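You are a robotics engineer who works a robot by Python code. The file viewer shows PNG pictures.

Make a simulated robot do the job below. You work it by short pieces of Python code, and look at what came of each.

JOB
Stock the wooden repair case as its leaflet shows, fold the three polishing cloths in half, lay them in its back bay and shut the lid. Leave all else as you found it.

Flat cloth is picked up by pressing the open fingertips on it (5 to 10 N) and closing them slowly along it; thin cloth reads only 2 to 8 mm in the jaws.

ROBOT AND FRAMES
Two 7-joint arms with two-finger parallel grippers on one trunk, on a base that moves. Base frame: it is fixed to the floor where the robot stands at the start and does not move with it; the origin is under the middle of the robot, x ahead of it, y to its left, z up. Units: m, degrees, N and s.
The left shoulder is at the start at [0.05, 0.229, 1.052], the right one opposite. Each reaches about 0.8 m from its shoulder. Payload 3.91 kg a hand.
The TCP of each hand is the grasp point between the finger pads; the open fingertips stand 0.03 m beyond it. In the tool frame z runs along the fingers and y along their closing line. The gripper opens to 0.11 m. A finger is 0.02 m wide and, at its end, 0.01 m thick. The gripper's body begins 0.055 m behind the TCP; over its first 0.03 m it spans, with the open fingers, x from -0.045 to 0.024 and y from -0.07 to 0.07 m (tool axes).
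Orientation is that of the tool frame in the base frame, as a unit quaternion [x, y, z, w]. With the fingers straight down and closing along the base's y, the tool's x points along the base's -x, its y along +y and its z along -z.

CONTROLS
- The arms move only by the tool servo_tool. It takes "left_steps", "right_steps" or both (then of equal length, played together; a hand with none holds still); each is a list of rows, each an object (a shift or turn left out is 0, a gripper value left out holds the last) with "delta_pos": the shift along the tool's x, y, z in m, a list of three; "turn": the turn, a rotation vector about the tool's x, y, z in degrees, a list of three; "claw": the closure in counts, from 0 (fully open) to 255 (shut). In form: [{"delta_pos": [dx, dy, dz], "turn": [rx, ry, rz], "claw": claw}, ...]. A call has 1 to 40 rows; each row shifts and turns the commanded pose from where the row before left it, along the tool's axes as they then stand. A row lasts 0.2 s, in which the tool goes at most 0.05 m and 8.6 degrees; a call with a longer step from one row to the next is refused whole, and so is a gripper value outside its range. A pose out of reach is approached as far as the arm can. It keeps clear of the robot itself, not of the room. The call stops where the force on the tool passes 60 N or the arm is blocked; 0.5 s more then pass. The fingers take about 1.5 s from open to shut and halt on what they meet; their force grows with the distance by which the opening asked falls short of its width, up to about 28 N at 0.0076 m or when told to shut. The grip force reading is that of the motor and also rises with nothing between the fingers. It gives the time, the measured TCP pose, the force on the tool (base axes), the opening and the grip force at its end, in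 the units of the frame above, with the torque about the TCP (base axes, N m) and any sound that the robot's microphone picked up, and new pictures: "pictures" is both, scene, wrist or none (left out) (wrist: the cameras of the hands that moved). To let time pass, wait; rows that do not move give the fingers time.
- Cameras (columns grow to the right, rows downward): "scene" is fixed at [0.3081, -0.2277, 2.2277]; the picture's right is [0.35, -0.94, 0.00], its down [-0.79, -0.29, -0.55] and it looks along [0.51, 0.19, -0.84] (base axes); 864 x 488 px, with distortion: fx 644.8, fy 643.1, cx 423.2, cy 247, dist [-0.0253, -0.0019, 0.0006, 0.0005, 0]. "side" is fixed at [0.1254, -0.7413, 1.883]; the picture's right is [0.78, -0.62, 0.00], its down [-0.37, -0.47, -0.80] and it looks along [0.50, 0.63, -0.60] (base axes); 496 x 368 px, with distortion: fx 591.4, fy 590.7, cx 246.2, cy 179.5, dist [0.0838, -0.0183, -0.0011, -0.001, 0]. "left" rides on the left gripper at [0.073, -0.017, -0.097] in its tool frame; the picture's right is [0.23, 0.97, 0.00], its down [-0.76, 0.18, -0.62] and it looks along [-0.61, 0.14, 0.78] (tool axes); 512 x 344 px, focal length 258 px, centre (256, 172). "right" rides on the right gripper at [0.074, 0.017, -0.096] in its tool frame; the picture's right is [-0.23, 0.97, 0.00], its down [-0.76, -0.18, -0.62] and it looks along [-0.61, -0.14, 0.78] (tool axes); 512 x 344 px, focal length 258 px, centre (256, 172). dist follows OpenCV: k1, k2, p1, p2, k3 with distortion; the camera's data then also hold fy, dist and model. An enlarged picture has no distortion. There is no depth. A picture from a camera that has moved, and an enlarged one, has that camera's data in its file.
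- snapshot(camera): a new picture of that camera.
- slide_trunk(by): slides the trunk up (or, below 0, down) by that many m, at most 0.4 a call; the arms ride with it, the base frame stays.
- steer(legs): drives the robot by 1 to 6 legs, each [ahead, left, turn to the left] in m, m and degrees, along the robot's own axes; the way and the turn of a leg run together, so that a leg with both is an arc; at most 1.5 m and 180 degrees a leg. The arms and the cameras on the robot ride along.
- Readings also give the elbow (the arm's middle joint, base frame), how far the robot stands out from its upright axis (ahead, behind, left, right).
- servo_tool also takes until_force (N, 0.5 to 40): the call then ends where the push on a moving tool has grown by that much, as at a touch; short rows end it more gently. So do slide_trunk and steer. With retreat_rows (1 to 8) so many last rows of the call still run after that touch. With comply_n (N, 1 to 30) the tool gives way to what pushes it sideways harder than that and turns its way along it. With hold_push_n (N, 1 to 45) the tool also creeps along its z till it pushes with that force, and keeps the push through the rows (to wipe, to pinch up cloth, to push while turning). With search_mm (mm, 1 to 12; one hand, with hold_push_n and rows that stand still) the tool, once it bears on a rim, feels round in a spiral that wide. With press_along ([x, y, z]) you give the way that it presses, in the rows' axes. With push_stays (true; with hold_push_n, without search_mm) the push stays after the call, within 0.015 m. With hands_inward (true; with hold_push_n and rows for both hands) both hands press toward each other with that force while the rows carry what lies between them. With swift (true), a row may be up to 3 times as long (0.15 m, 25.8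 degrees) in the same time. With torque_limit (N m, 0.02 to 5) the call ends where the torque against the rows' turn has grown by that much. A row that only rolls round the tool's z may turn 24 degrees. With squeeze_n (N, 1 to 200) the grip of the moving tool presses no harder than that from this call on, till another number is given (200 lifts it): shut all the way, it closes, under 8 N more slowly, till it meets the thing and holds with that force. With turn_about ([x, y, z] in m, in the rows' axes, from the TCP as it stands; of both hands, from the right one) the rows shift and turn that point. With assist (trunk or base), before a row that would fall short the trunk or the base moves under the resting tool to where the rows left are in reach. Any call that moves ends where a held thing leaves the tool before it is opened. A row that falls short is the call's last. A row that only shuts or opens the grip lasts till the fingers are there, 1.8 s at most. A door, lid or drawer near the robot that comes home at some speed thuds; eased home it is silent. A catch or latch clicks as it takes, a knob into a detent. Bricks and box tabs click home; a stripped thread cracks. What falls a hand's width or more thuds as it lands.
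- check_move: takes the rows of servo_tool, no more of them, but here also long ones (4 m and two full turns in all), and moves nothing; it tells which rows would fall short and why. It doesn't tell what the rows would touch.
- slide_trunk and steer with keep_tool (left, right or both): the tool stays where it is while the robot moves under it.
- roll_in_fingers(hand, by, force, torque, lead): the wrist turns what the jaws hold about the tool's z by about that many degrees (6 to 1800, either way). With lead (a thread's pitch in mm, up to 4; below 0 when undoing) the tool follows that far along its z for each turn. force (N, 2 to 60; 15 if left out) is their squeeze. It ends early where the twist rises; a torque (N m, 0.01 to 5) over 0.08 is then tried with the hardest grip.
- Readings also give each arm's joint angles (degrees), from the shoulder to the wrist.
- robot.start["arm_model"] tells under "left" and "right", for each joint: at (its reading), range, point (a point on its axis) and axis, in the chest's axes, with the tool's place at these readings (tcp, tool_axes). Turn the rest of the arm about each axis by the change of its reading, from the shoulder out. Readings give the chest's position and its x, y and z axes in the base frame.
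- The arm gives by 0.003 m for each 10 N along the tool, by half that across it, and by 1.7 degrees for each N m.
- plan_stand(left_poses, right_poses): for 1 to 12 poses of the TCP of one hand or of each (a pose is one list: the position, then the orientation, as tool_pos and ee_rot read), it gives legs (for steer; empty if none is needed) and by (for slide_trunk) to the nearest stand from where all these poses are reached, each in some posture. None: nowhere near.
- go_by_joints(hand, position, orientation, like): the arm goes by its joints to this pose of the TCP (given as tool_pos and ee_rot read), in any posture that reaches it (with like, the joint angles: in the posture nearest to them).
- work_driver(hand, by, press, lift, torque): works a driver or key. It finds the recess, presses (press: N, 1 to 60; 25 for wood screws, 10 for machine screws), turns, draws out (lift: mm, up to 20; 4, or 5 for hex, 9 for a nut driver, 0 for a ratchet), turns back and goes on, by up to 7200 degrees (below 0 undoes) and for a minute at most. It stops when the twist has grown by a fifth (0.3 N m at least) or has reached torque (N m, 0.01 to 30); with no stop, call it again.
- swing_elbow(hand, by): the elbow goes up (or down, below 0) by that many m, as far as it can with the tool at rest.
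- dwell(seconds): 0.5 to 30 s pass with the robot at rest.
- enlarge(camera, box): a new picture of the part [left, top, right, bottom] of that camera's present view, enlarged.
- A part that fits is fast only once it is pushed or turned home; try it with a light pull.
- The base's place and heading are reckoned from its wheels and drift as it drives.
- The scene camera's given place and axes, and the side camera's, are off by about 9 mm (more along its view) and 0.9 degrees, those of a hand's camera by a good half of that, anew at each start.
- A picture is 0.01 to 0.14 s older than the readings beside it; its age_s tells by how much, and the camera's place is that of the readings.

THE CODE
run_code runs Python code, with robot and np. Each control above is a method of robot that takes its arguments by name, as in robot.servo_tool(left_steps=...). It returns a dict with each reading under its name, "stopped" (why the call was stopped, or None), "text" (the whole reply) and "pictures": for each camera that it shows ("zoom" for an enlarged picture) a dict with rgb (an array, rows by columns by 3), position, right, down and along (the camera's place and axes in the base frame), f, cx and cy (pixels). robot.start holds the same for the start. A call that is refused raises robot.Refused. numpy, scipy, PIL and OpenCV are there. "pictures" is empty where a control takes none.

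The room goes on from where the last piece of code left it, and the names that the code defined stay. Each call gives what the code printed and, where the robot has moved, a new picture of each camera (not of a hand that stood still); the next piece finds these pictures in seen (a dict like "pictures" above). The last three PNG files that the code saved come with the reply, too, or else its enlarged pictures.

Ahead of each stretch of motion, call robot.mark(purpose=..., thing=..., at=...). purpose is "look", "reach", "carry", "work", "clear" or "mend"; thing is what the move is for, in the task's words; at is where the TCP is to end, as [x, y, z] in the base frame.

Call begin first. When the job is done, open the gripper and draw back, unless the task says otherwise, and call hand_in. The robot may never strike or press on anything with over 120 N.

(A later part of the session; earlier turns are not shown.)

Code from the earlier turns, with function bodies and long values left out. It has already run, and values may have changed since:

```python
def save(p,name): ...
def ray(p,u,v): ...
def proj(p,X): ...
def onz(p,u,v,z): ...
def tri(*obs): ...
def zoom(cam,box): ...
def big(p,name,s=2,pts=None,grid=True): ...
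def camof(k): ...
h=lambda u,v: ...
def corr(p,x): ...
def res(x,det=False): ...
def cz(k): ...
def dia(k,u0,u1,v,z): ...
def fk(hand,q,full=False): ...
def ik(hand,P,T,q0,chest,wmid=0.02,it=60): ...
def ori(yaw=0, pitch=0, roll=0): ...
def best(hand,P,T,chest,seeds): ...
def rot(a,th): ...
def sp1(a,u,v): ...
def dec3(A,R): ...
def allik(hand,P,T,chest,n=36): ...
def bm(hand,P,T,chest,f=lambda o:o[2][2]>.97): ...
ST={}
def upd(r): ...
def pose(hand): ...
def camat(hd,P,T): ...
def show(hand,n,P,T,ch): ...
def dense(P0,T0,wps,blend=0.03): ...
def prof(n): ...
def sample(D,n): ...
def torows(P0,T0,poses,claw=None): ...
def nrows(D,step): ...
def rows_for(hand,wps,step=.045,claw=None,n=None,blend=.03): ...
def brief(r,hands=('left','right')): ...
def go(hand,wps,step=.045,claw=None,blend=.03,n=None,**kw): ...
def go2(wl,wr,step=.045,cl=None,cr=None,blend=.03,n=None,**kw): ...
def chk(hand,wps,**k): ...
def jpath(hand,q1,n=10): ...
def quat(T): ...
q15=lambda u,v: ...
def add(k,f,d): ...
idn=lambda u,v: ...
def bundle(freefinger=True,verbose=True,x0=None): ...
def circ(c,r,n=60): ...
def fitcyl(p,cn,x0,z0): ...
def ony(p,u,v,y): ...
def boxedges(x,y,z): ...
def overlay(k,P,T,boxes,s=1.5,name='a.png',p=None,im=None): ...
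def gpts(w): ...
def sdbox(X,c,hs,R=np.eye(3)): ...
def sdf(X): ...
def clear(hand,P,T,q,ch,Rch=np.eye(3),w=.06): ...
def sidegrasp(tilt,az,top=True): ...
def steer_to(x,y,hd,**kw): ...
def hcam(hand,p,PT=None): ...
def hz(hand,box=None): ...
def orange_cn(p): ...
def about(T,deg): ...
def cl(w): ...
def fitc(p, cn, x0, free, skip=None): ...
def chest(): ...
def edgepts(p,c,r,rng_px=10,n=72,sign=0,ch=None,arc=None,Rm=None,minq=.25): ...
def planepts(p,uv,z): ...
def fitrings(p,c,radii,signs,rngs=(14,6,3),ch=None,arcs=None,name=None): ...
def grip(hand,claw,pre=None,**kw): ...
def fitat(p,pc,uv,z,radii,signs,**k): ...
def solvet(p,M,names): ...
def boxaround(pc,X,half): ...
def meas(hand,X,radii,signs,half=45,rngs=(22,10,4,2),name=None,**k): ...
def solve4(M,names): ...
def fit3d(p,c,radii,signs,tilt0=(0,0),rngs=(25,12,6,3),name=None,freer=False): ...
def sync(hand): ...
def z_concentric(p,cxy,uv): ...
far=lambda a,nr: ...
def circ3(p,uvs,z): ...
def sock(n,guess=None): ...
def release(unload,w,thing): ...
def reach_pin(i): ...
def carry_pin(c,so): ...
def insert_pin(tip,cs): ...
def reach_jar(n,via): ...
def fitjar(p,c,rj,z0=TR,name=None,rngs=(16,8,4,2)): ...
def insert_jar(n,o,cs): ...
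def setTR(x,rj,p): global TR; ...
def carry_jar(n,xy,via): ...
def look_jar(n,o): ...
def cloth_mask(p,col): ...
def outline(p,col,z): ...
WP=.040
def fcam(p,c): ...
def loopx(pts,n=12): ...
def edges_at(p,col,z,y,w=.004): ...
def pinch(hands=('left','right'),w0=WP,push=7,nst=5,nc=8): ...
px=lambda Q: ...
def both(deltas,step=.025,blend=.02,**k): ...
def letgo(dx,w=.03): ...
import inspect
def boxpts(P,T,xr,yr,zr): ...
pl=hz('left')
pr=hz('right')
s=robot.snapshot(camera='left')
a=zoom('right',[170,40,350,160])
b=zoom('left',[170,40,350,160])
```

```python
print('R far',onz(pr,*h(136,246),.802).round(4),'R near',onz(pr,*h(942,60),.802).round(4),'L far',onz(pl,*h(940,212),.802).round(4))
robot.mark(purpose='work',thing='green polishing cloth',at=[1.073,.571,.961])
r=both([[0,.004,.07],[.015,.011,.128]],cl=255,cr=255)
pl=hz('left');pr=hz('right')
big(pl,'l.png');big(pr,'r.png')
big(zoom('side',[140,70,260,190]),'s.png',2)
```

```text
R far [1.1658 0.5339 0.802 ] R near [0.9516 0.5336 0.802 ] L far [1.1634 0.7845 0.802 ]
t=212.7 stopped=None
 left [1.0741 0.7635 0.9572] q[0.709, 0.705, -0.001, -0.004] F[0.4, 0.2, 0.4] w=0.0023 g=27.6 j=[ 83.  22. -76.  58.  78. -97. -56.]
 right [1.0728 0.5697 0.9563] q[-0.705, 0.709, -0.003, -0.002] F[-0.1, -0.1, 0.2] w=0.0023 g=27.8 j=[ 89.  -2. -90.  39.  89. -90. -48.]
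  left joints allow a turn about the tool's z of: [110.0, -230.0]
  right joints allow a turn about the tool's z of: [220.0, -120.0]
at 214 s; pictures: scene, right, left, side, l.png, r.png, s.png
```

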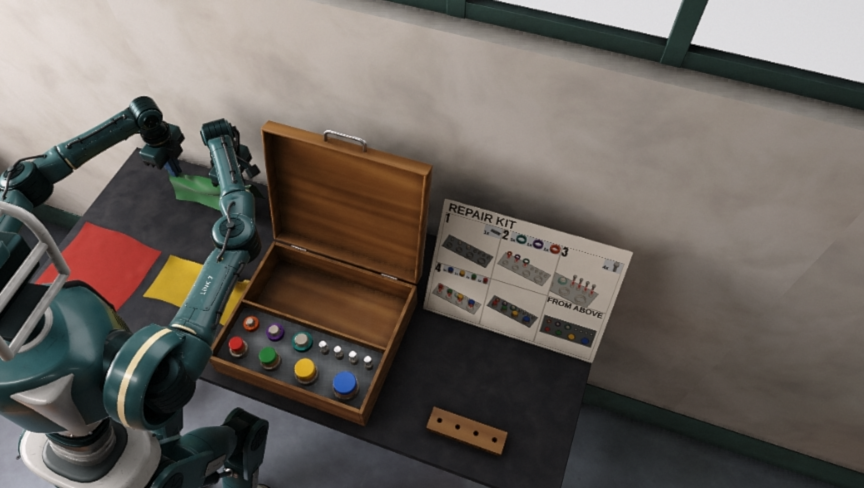

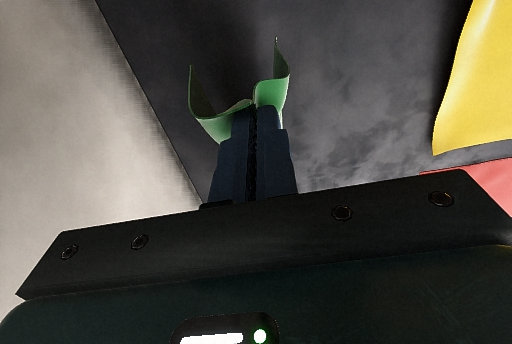

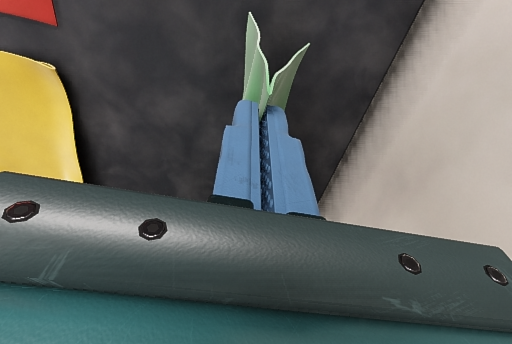

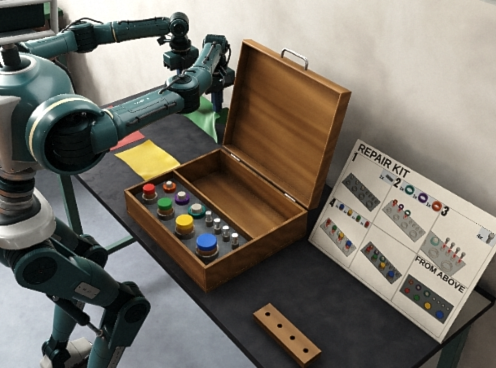

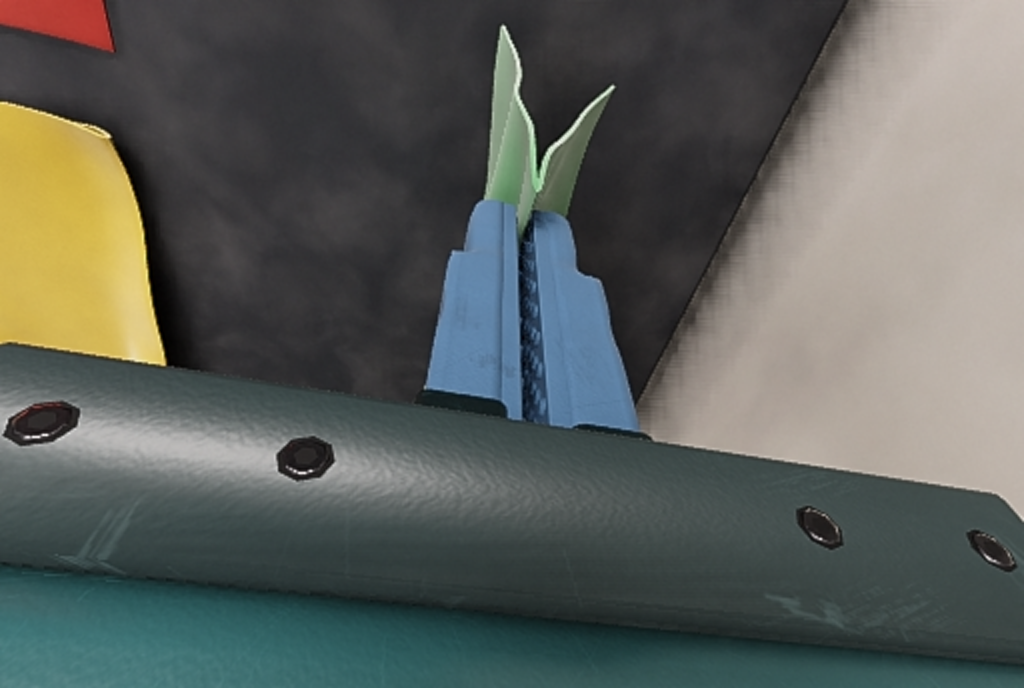

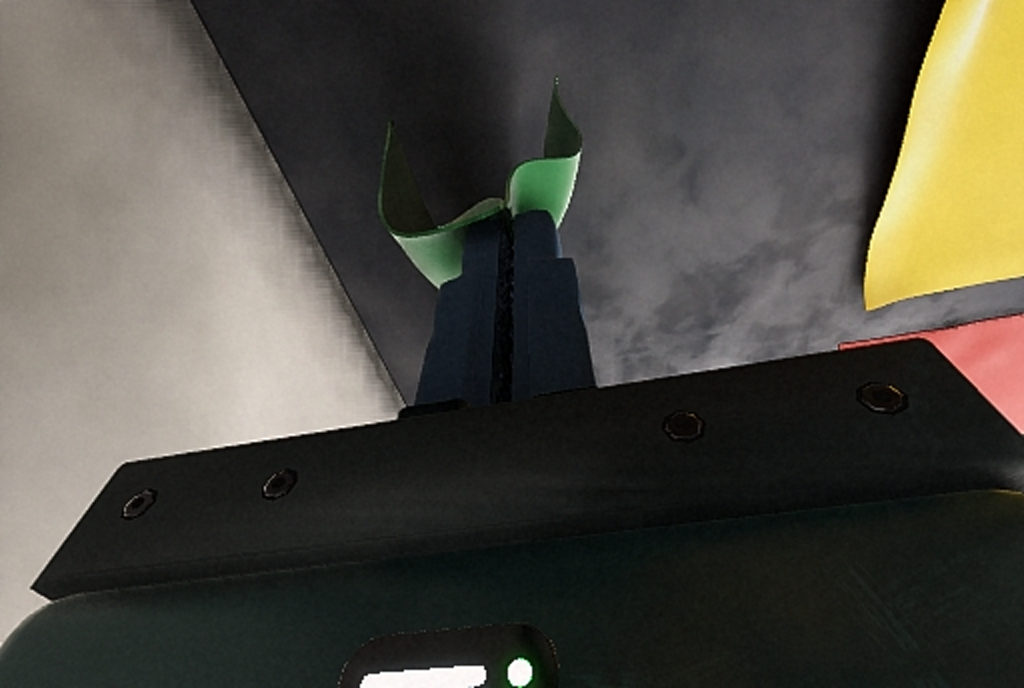

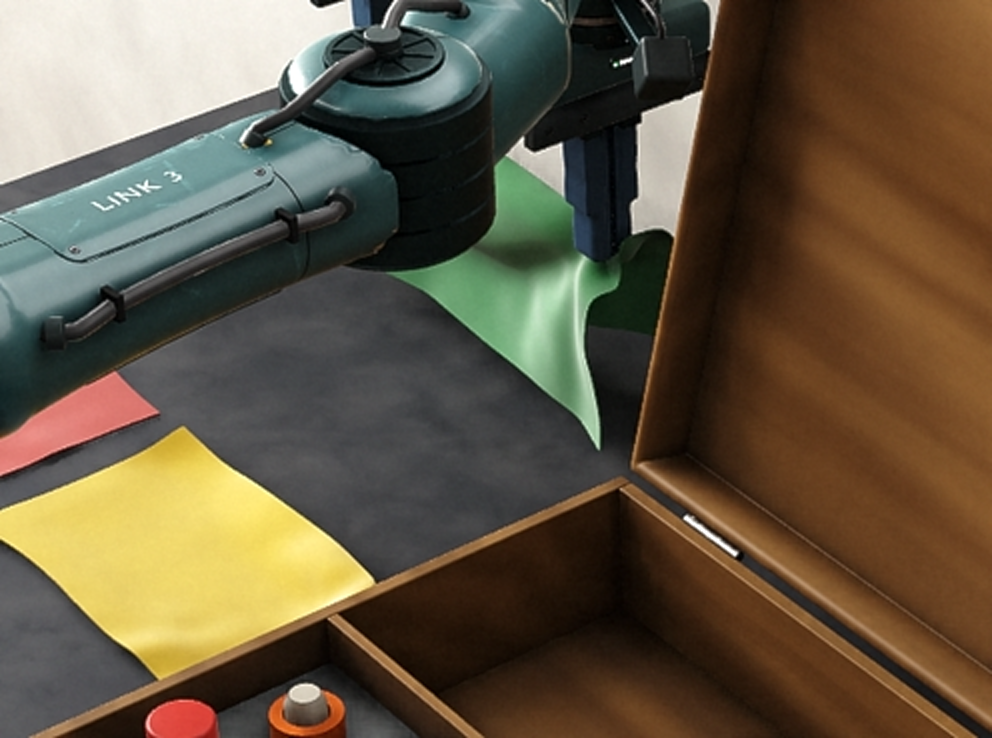

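```python
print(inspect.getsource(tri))
zs=fcam(zoom('side',[140,70,260,190]),'side');zs2=dict(zs);zs2['position']=np.array(zs['position'])+np.array([.002,.005,0])
print(tri([(pr,*h(556,80)),(zs2,*h(598,448))]) if True else '')
for z in(.81,.82,.83,.84):
    print(z,'Rn',onz(pr,*h(556,80),z).round(3),'Rf',onz(pr,*h(391,122),z).round(3),'Ln',onz(pl,*h(503,26),z).round(3),'Lf',onz(pl,*h(613,87),z).round(3))
```

```text
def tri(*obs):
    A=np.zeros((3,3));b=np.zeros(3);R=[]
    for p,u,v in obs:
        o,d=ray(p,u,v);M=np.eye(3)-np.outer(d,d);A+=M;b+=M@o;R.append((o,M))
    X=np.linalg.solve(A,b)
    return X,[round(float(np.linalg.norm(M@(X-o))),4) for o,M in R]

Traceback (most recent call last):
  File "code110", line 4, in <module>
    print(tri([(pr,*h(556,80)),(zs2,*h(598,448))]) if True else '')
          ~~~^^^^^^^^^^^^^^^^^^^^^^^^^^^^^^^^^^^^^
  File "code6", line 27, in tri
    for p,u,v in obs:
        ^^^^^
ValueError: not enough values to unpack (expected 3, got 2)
at 214 s; pictures: 405_zoom.png
```

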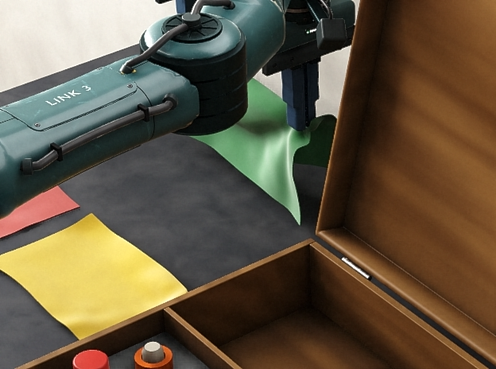

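```python
print(tri((pr,*h(556,80)),(zs2,*h(598,448))))
for z in(.81,.82,.83,.84):
    print(z,'Rn',onz(pr,*h(556,80),z).round(3),'Rf',onz(pr,*h(391,122),z).round(3),'Ln',onz(pl,*h(503,26),z).round(3),'Lf',onz(pl,*h(613,87),z).round(3))
```

```text
(array([1.0526, 0.5501, 0.825 ]), [0.0005, 0.0005])
0.81 Rn [1.052 0.554 0.81 ] Rf [1.129 0.554 0.81 ] Ln [1.061 0.798 0.81 ] Lf [1.111 0.786 0.81 ]
0.82 Rn [1.052 0.552 0.82 ] Rf [1.126 0.551 0.82 ] Ln [1.061 0.799 0.82 ] Lf [1.109 0.788 0.82 ]
0.83 Rn [1.052 0.549 0.83 ] Rf [1.123 0.549 0.83 ] Ln [1.061 0.8   0.83 ] Lf [1.107 0.789 0.83 ]
0.84 Rn [1.052 0.547 0.84 ] Rf [1.12  0.547 0.84 ] Ln [1.061 0.801 0.84 ] Lf [1.104 0.791 0.84 ]
at 214 s; pictures: none, as the robot has not moved
```

```python
robot.mark(purpose='work',thing='green polishing cloth',at=[.949,.570,.843])
r=both([[.027,0,-.014],[.004,0,-.040],[-.045,0,-.078],[-.095,0,-.108],[-.124,0,-.114]],step=.02,blend=.012,cl=255,cr=255)
pl=hz('left');pr=hz('right')
big(pl,'l.png');big(pr,'r.png')
big(zoom('side',[140,70,260,190]),'s.png',2)
```

```text
t=217.2 stopped=None
 left [0.9498 0.7634 0.8429] q[0.706, 0.708, -0.001, 0.001] F[0.2, -0.8, 0.5] w=0.0023 g=28.5 j=[ 68.  39. -81.  94.  72. -86. -35.]
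 right [0.9488 0.5706 0.8416] q[0.708, -0.706, 0.0, 0.0] F[0.3, 0.0, 0.7] w=0.0023 g=28.2 j=[ 80.  14. -98.  81.  82. -78. -21.]
  left joints allow a turn about the tool's z of: [140.0, -230.0]
  right joints allow a turn about the tool's z of: [190.0, -150.0]
at 217 s; pictures: scene, right, left, side, l.png, r.png, s.png
```

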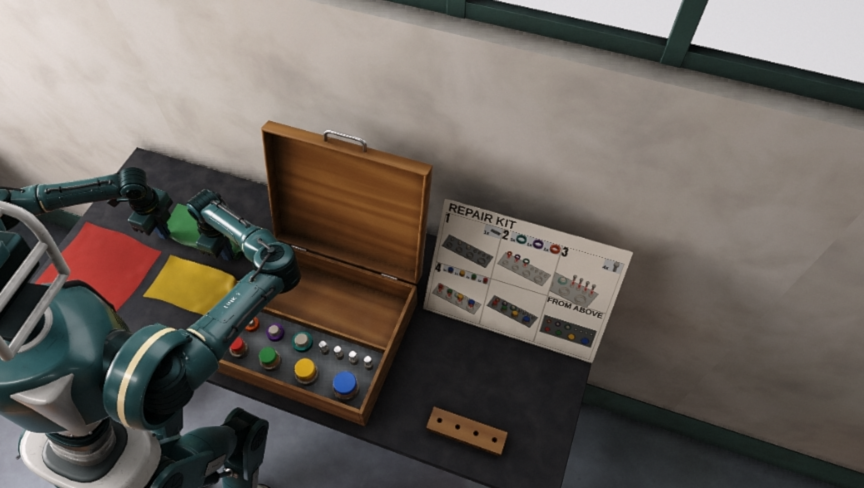

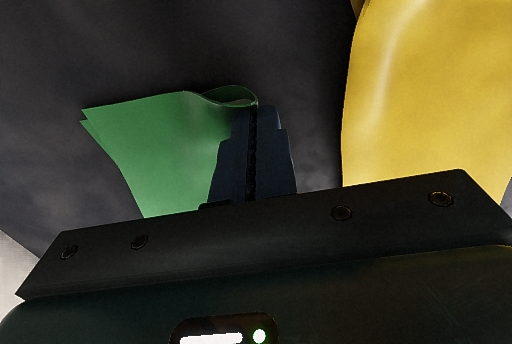

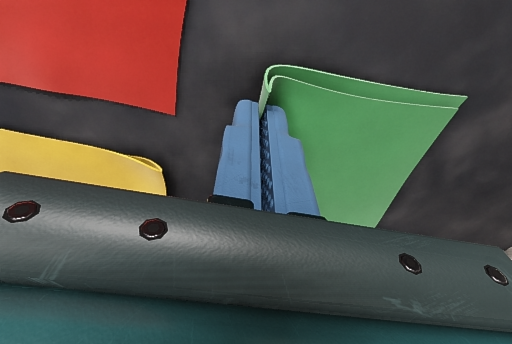

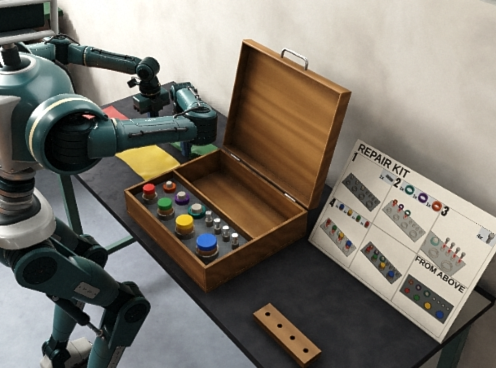

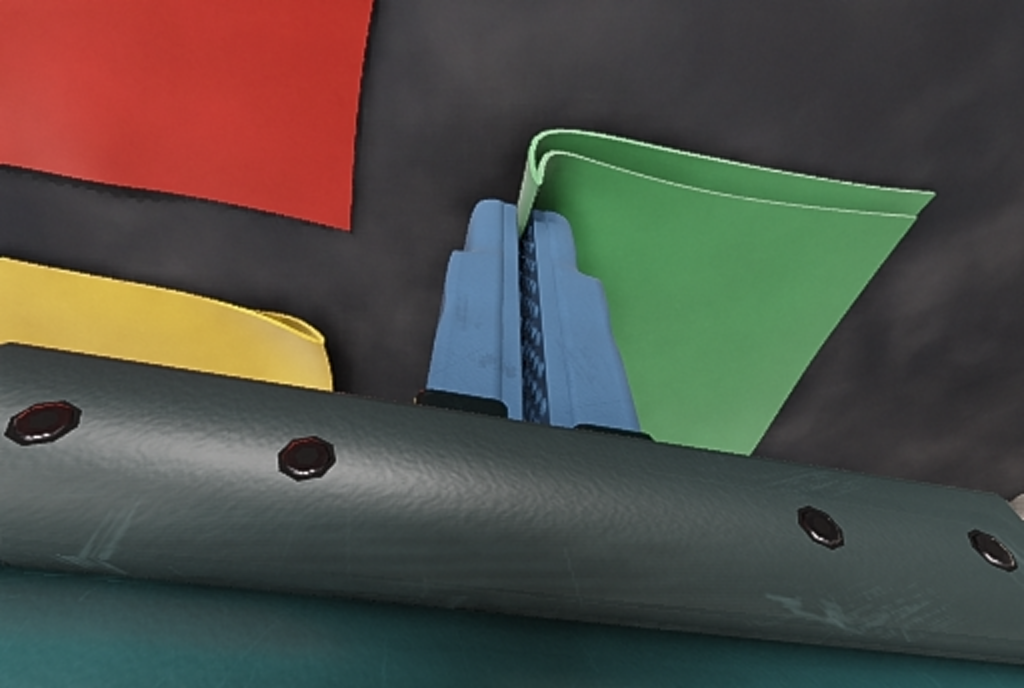

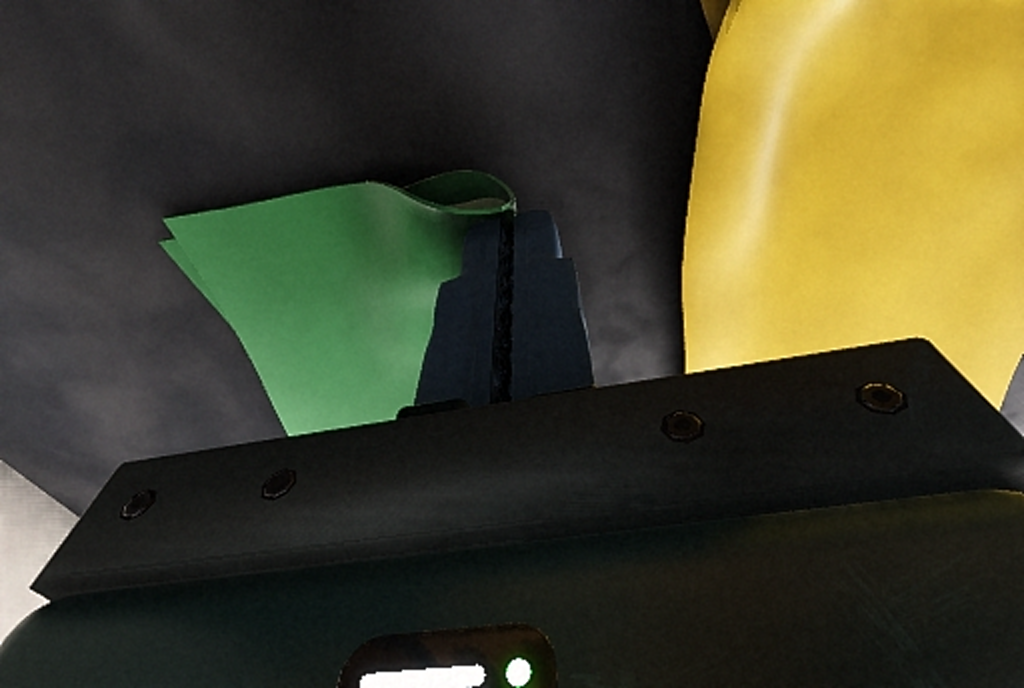

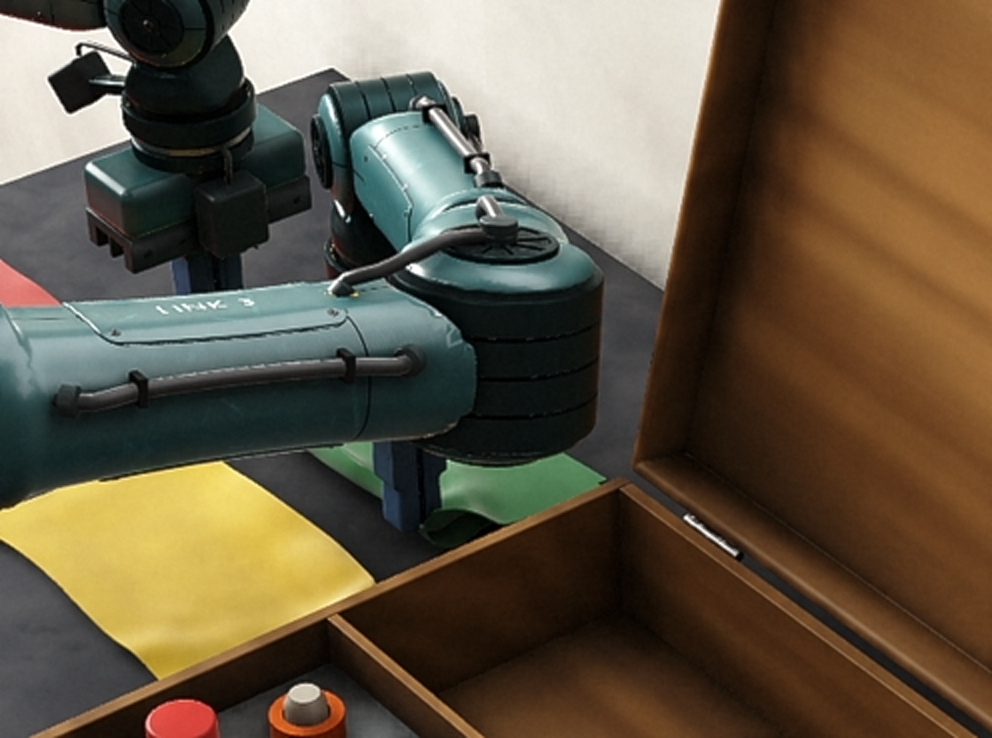

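```python
print(ST['stands out'])
robot.mark(purpose='clear',thing='green polishing cloth',at=[.93,.60,.925])
r=letgo(-.010)
r=both([[0,0,.035],[-.012,.03,.08]],cl=cl(WP),cr=cl(WP))
pl=hz('left');pr=hz('right')
big(pl,'l.png');big(pr,'r.png')
print(ST['stands out'])
```

```text
[0.53, 0.3, 0.48, 0.35]
t=218.2 stopped=None
 left [0.9396 0.763  0.8461] q[0.706, 0.708, -0.001, 0.001] F[0.3, -0.1, 0.3] w=0.0304 g=0.0 j=[ 67.  40. -81.  97.  72. -86. -34.]
 right [0.939  0.5706 0.8441] q[0.708, -0.706, 0.0, 0.0] F[-0.2, 0.0, 0.4] w=0.0304 g=0.0 j=[ 80.  14. -98.  84.  82. -78. -19.]
  left joints allow a turn about the tool's z of: [140.0, -220.0]
  right joints allow a turn about the tool's z of: [190.0, -150.0]
t=219.7 stopped=None
 left [0.9279 0.7931 0.9257] q[0.706, 0.708, -0.001, 0.001] F[0.0, -0.3, 0.5] w=0.0403 g=0.0 j=[ 73.  47. -75. 104.  80. -95. -34.]
 right [0.9276 0.6005 0.9254] q[0.708, -0.706, 0.0, 0.0] F[0.0, -0.2, 0.2] w=0.0403 g=0.0 j=[ 87.  11. -94.  86.  88. -86. -15.]
  left joints allow a turn about the tool's z of: [130.0, -210.0]
  right joints allow a turn about the tool's z of: [190.0, -150.0]
[0.51, 0.3, 0.51, 0.33]
at 220 s; pictures: scene, right, left, side, l.png, r.png
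```

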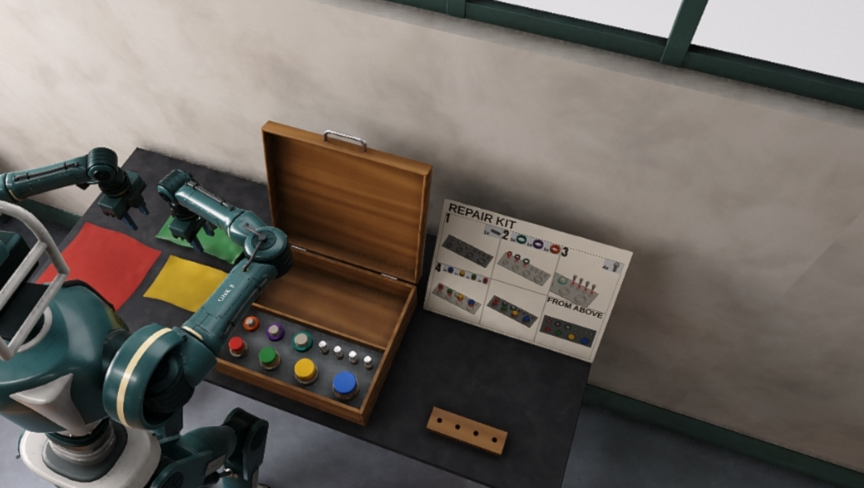

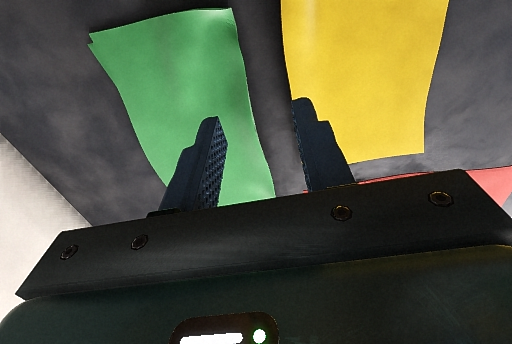

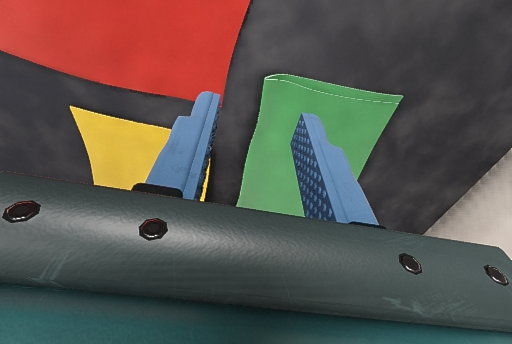

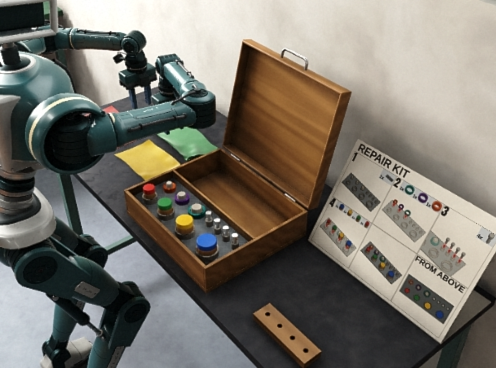

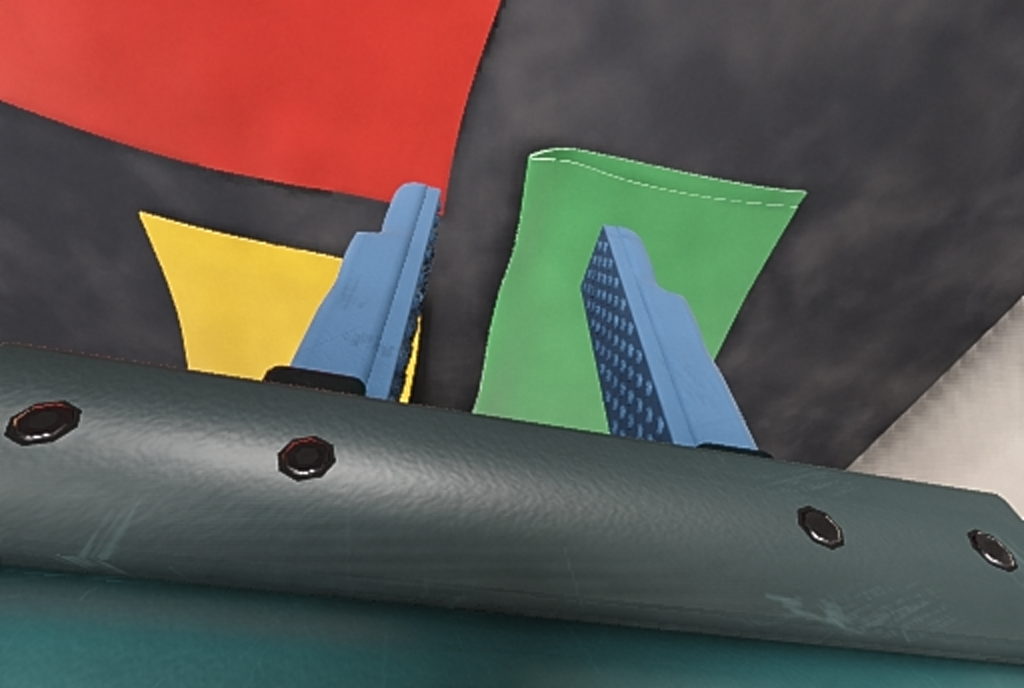

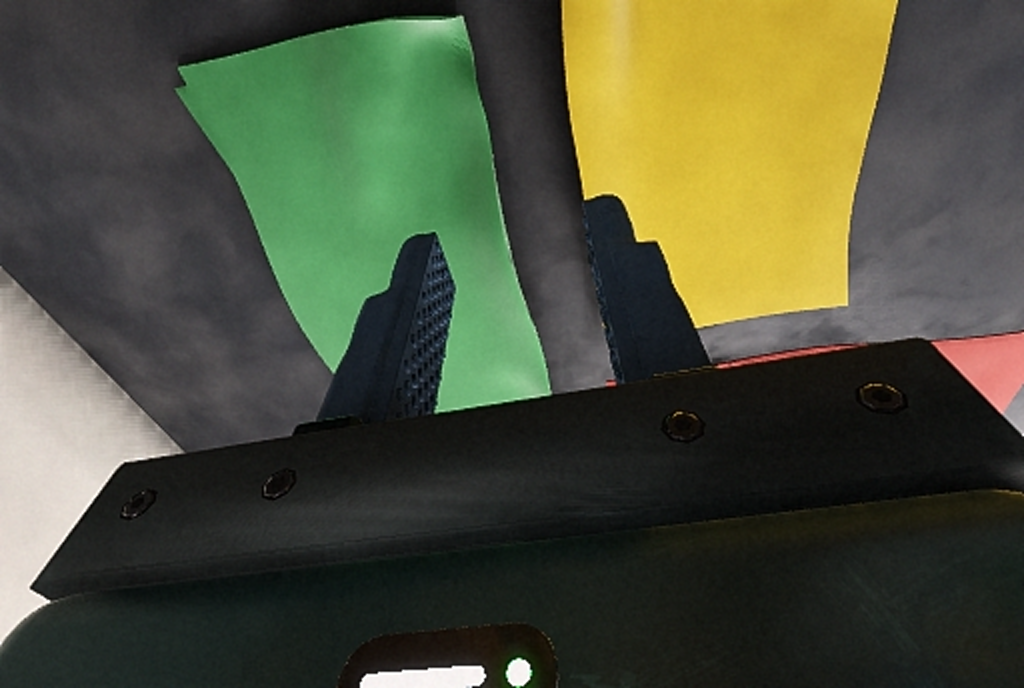

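```python
for p,ys in ((pr,(.55,.57,.6,.65)),(pl,(.7,.74,.765,.785))):
    for y in ys:
        try: print(y,np.round(edges_at(p,'green',.805,y),4))
        except Exception as e: pass
    Q=outline(p,'green',.805);print(Q.min(0),Q.max(0))
a=fcam(zoom('scene',[130,368,330,488]),'scene');b=fcam(zoom('side',[0,220,200,368]),'side')
bx,by,_=ST['robot x, y, heading']
pts=[[bx+dx,by+dy,z] for dx in(.1,.2,.3) for dy in(-.2,) for z in(0,.45)]
big(a,'a.png',1,pts=np.array([np.ravel(proj(a,np.array(q))) for q in pts]));big(b,'b.png',2,pts=np.array([np.ravel(proj(b,np.array(q))) for q in pts]))
print([np.ravel(proj(a,np.array(q))).round() for q in pts]);print([(2*np.ravel(proj(b,np.array(q)))).round() for q in pts])
```

```text
0.55 [0.9382 1.0551]
0.57 [0.9367 1.0539]
0.6 [0.9378 1.053 ]
0.65 [0.9427 1.0605]
[0.9367 0.5426] [1.0613 0.746 ]
0.7 [0.9381 0.9921]
0.74 [0.9392 1.0552]
0.765 [0.937  1.0549]
0.785 [0.9349 1.0544]
[0.9349 0.6362] [1.0578 0.7987]
[array([655., 502.]), array([527., 357.]), array([709., 385.]), array([596., 220.]), array([760., 274.]), array([661.,  91.])]
[array([681., 934.]), array([603., 517.]), array([803., 855.]), array([745., 438.]), array([919., 779.]), array([879., 362.])]
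at 220 s; pictures: a.png, b.png
```

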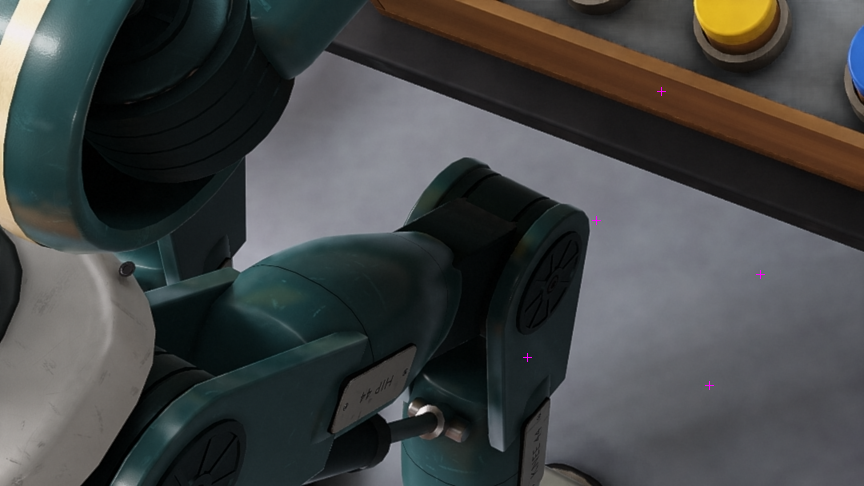

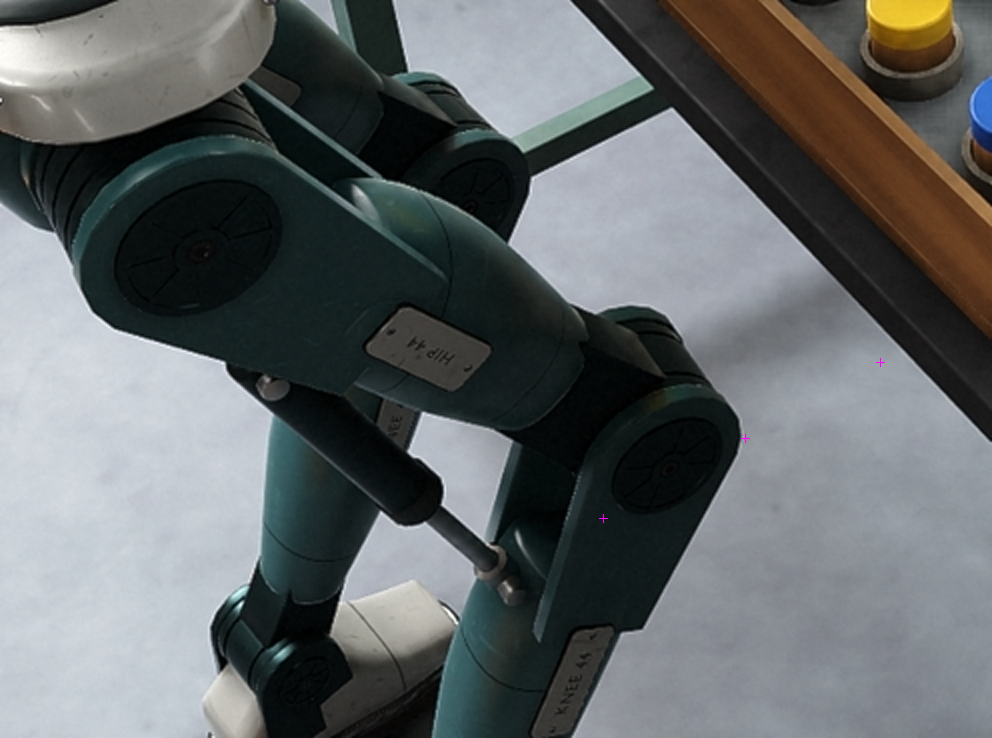

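```python
GREEN=dict(fold=.937,y0=.543,y1=.792,off=(.002,.006))
robot.mark(purpose='reach',thing='red polishing cloth',at=[.783,.78,.84])
r=steer_to(.34,.72,0)
pl=hz('left');pr=hz('right')
big(pl,'l.png');big(pr,'r.png')
for p in (pl,pr):
    Q=outline(p,'red',.802)
    print(Q.min(0),Q.max(0))
    for y in (.76,.78,.8,.85,.9,.95,.97,.99):
        try: print(y,np.round(edges_at(p,'red',.802,y),4))
        except Exception as e: pass
    for x in (.7,.75,.785,.82,.88):
        m=np.abs(Q[:,0]-x)<.004
        if m.any(): print('x',x,Q[m,1].min().round(4),Q[m,1].max().round(4))
```

```text
t=221.6 stopped=None
 left [0.7926 0.9244 0.9256] q[0.705, 0.709, -0.001, 0.001] F[0.1, -0.1, 0.4] w=0.0403 g=0.1 j=[ 73.  47. -75. 104.  80. -95. -34.]
 right [0.792  0.7319 0.9249] q[0.708, -0.706, 0.0, 0.0] F[0.1, 0.0, 0.5] w=0.0403 g=0.1 j=[ 87.  12. -94.  87.  88. -86. -15.]
[0.3408, 0.7153, 0.1] [0.3399, 0.7178, 1.1547]
[0.6527 0.761 ] [0.9179 1.0007]
0.76 [0.7632 0.888 ]
0.78 [0.6535 0.885 ]
0.8 [0.6562 0.8736]
0.85 [0.6625 0.9139]
0.9 [0.664  0.9177]
0.95 [0.6831 0.9151]
0.97 [0.7684 0.9151]
0.99 [0.8539 0.9165]
x 0.7 0.7767 0.9508
x 0.75 0.8858 0.9625
x 0.785 0.7614 0.9708
x 0.82 0.7615 0.9789
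x 0.88 0.7621 0.993
[0.6545 0.7491] [0.9079 0.8826]
0.76 [0.6566 0.9046]
0.78 [0.6562 0.9049]
0.8 [0.6602 0.9065]
0.85 [0.6656 0.8649]
x 0.7 0.7615 0.8817
x 0.75 0.7547 0.7874
x 0.785 0.7498 0.8821
x 0.82 0.7491 0.8821
x 0.88 0.7511 0.8816
at 222 s; pictures: scene, right, left, side, l.png, r.png
```

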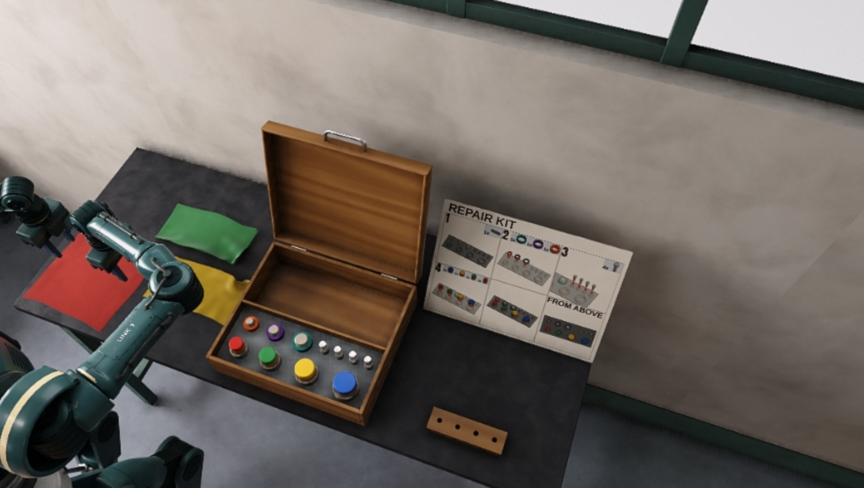

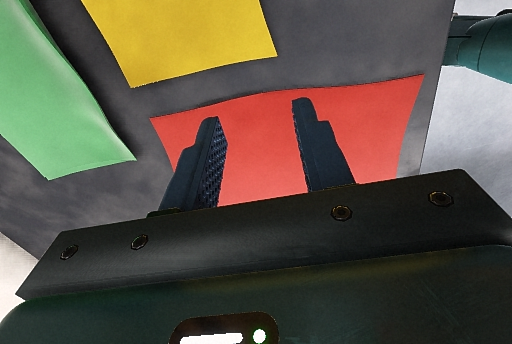

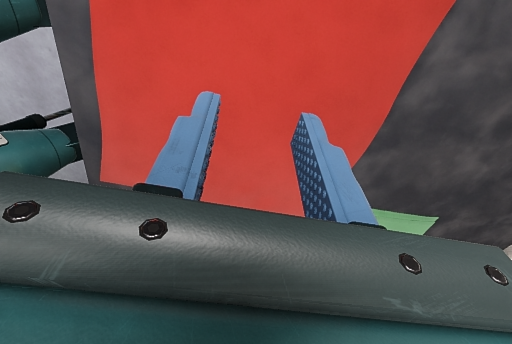

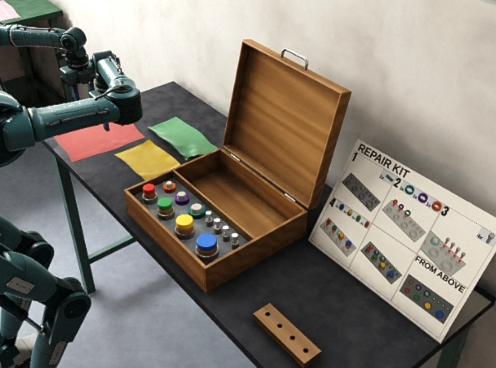

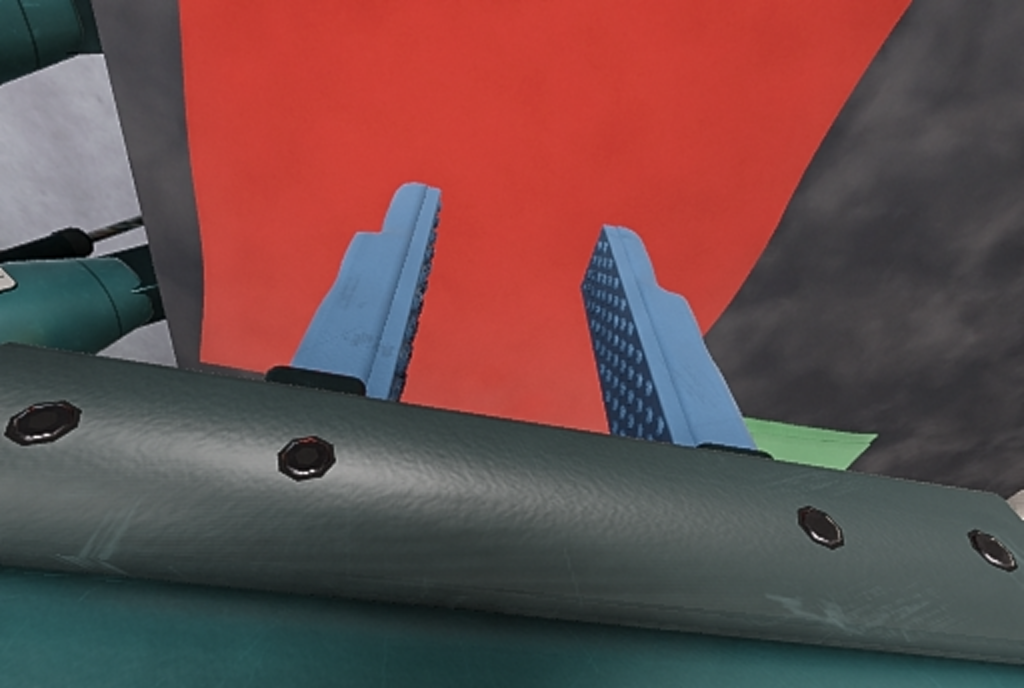

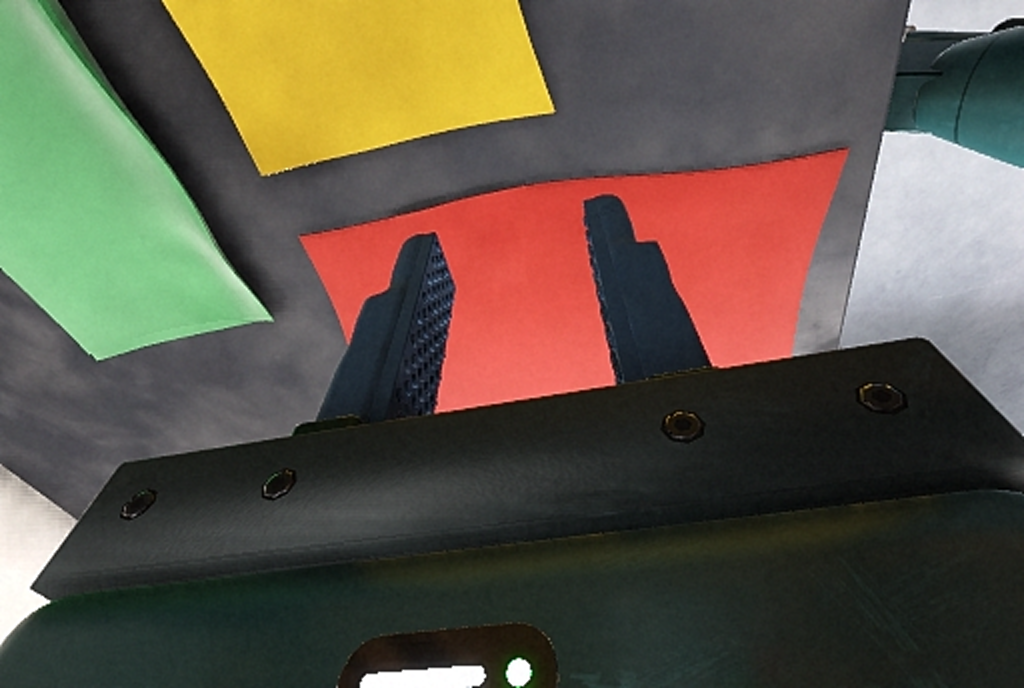

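```python
TLr=ori(-93);TRq=ori(87)
r=go2([(np.array([.791,.965,.885]),TLr),(np.array([.791,.973,.842]),TLr)],[(np.array([.782,.770,.885]),TRq),(np.array([.7806,.777,.841]),TRq)],step=.025,blend=.02)
pl=hz('left');pr=hz('right')
big(pl,'l.png');big(pr,'r.png')
for p in (pl,pr):
    Q=outline(p,'red',.802)
    print(Q.min(0),Q.max(0))
    for y in (.765,.78,.8,.93,.95,.97,.99):
        try: print(y,np.round(edges_at(p,'red',.802,y),4))
        except Exception as e: pass
    for x in (.7,.76,.785,.81,.88):
        m=np.abs(Q[:,0]-x)<.004
        if m.any(): print('x',x,Q[m,1].min().round(4),Q[m,1].max().round(4))
```

```text
t=223.7 stopped=None
 left [0.7903 0.9737 0.8419] q[0.724, 0.69, -0.001, 0.0] F[0.0, -0.3, 0.5] w=0.0403 g=0.1 j=[ 64.  52. -78. 100.  73. -84. -45.]
 right [0.7812 0.7771 0.8417] q[-0.69, 0.724, 0.001, -0.001] F[-0.2, -0.3, 0.3] w=0.0403 g=0.0 j=[ 79.   3. -98.  77.  81. -79. -11.]
  left joints allow a turn about the tool's z of: [130.0, -220.0]
  right joints allow a turn about the tool's z of: [220.0, -160.0]
[0.6658 0.8955] [0.9175 1.0124]
0.93 [0.6668 0.9148]
0.95 [0.6686 0.9148]
0.97 [0.6686 0.9149]
0.99 [0.6668 0.9164]
x 0.7 0.903 1.0124
x 0.76 0.9004 1.0098
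x 0.785 0.8992 1.008
x 0.81 0.8982 1.0051
x 0.88 0.9189 0.9997
[0.6539 0.7516] [0.9107 0.8517]
0.765 [0.6539 0.9049]
0.78 [0.6556 0.9048]
0.8 [0.6593 0.906 ]
x 0.7 0.7636 0.8503
x 0.76 0.7549 0.8469
x 0.785 0.7521 0.846
x 0.81 0.7516 0.8447
x 0.88 0.7533 0.8346
at 224 s; pictures: scene, right, left, side, l.png, r.png
```

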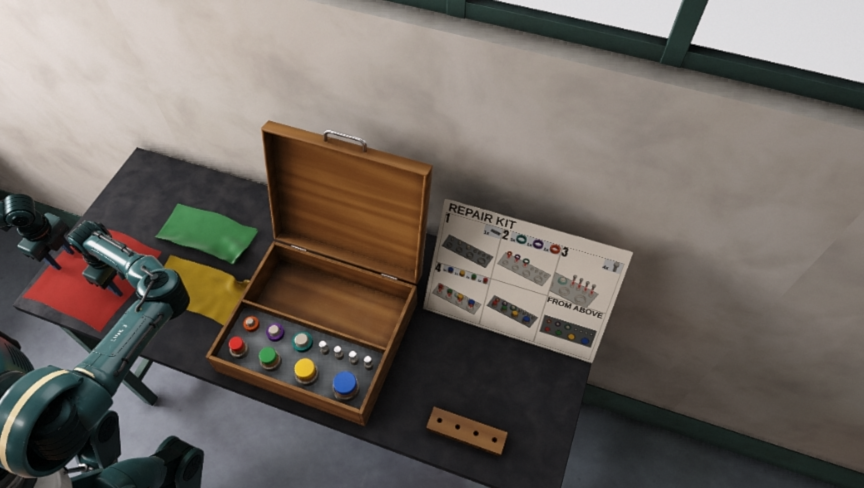

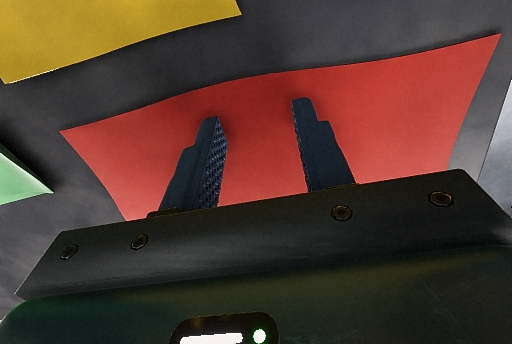

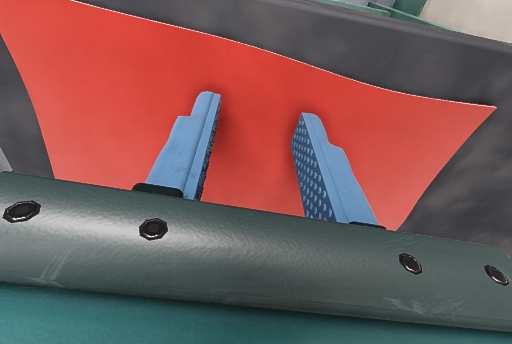

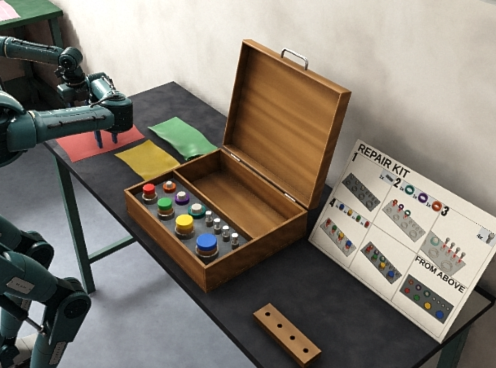

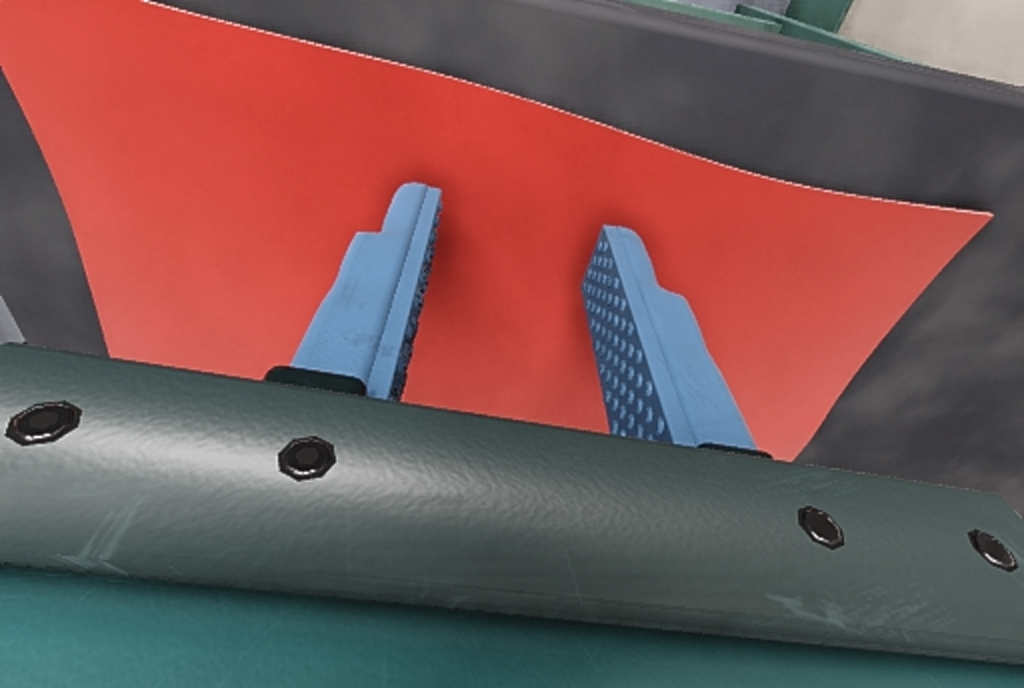

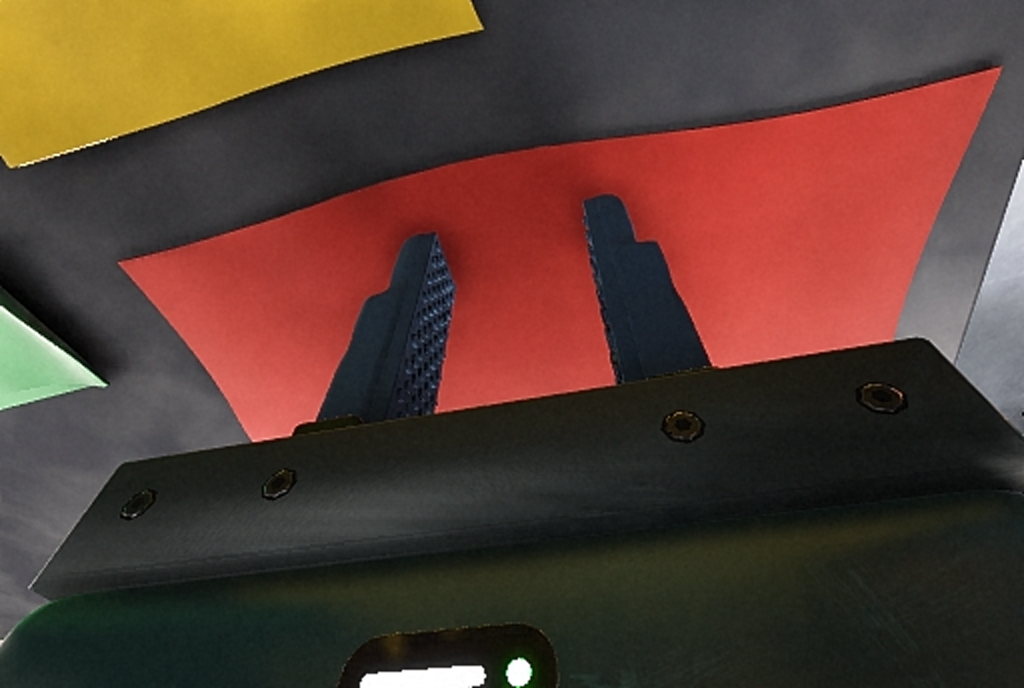

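```python
def pinch2(dl,dr,w0=WP,push=9,nst=5,nc=8):
    R={}
    for hd,d in(('left',dl),('right',dr)):
        if d is None: continue
        P,T=pose(hd);v=(T.T@np.array(d,float))
        R[hd+'_steps']=[{'delta_pos':[float(x) for x in v]}]+[{'delta_pos':[0,0,0]} for _ in range(nst-1)]+[{'claw':cl(w0*(1-(i+1)/nc))} for i in range(nc)]+[{'claw':255}]
    r=upd(robot.servo_tool(**R,hold_push_n=push,squeeze_n=200));brief(r);return r
robot.mark(purpose='work',thing='red polishing cloth',at=[.780,.778,.832])
r=pinch2([.0014,.0055,0],[-.001,.001,0])
pl=hz('left');pr=hz('right')
big(pl,'l.png');big(pr,'r.png')
```

```text
t=227.6 stopped=stopped in row 11 (left hand): the held thing left the tool; the commanded pose is now the measured one
 left [0.7931 0.9787 0.8335] q[0.726, 0.688, 0.005, 0.003] F[0.3, -0.4, 3.2] w=0.0106 g=0.1 j=[ 63.  52. -78. 100.  72. -83. -46.]
 right [0.7807 0.7791 0.8325] q[-0.688, 0.725, -0.002, -0.002] F[-0.8, -0.5, 2.9] w=0.0089 g=0.2 j=[ 78.   2. -98.  76.  80. -79. -11.]
  left joints allow a turn about the tool's z of: [120.0, -220.0]
  right joints allow a turn about the tool's z of: [220.0, -160.0]
  stopped in row 11 (left hand): the held thing left the tool; the commanded pose is now the measured one
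at 228 s; pictures: scene, right, left, side, l.png, r.png
```

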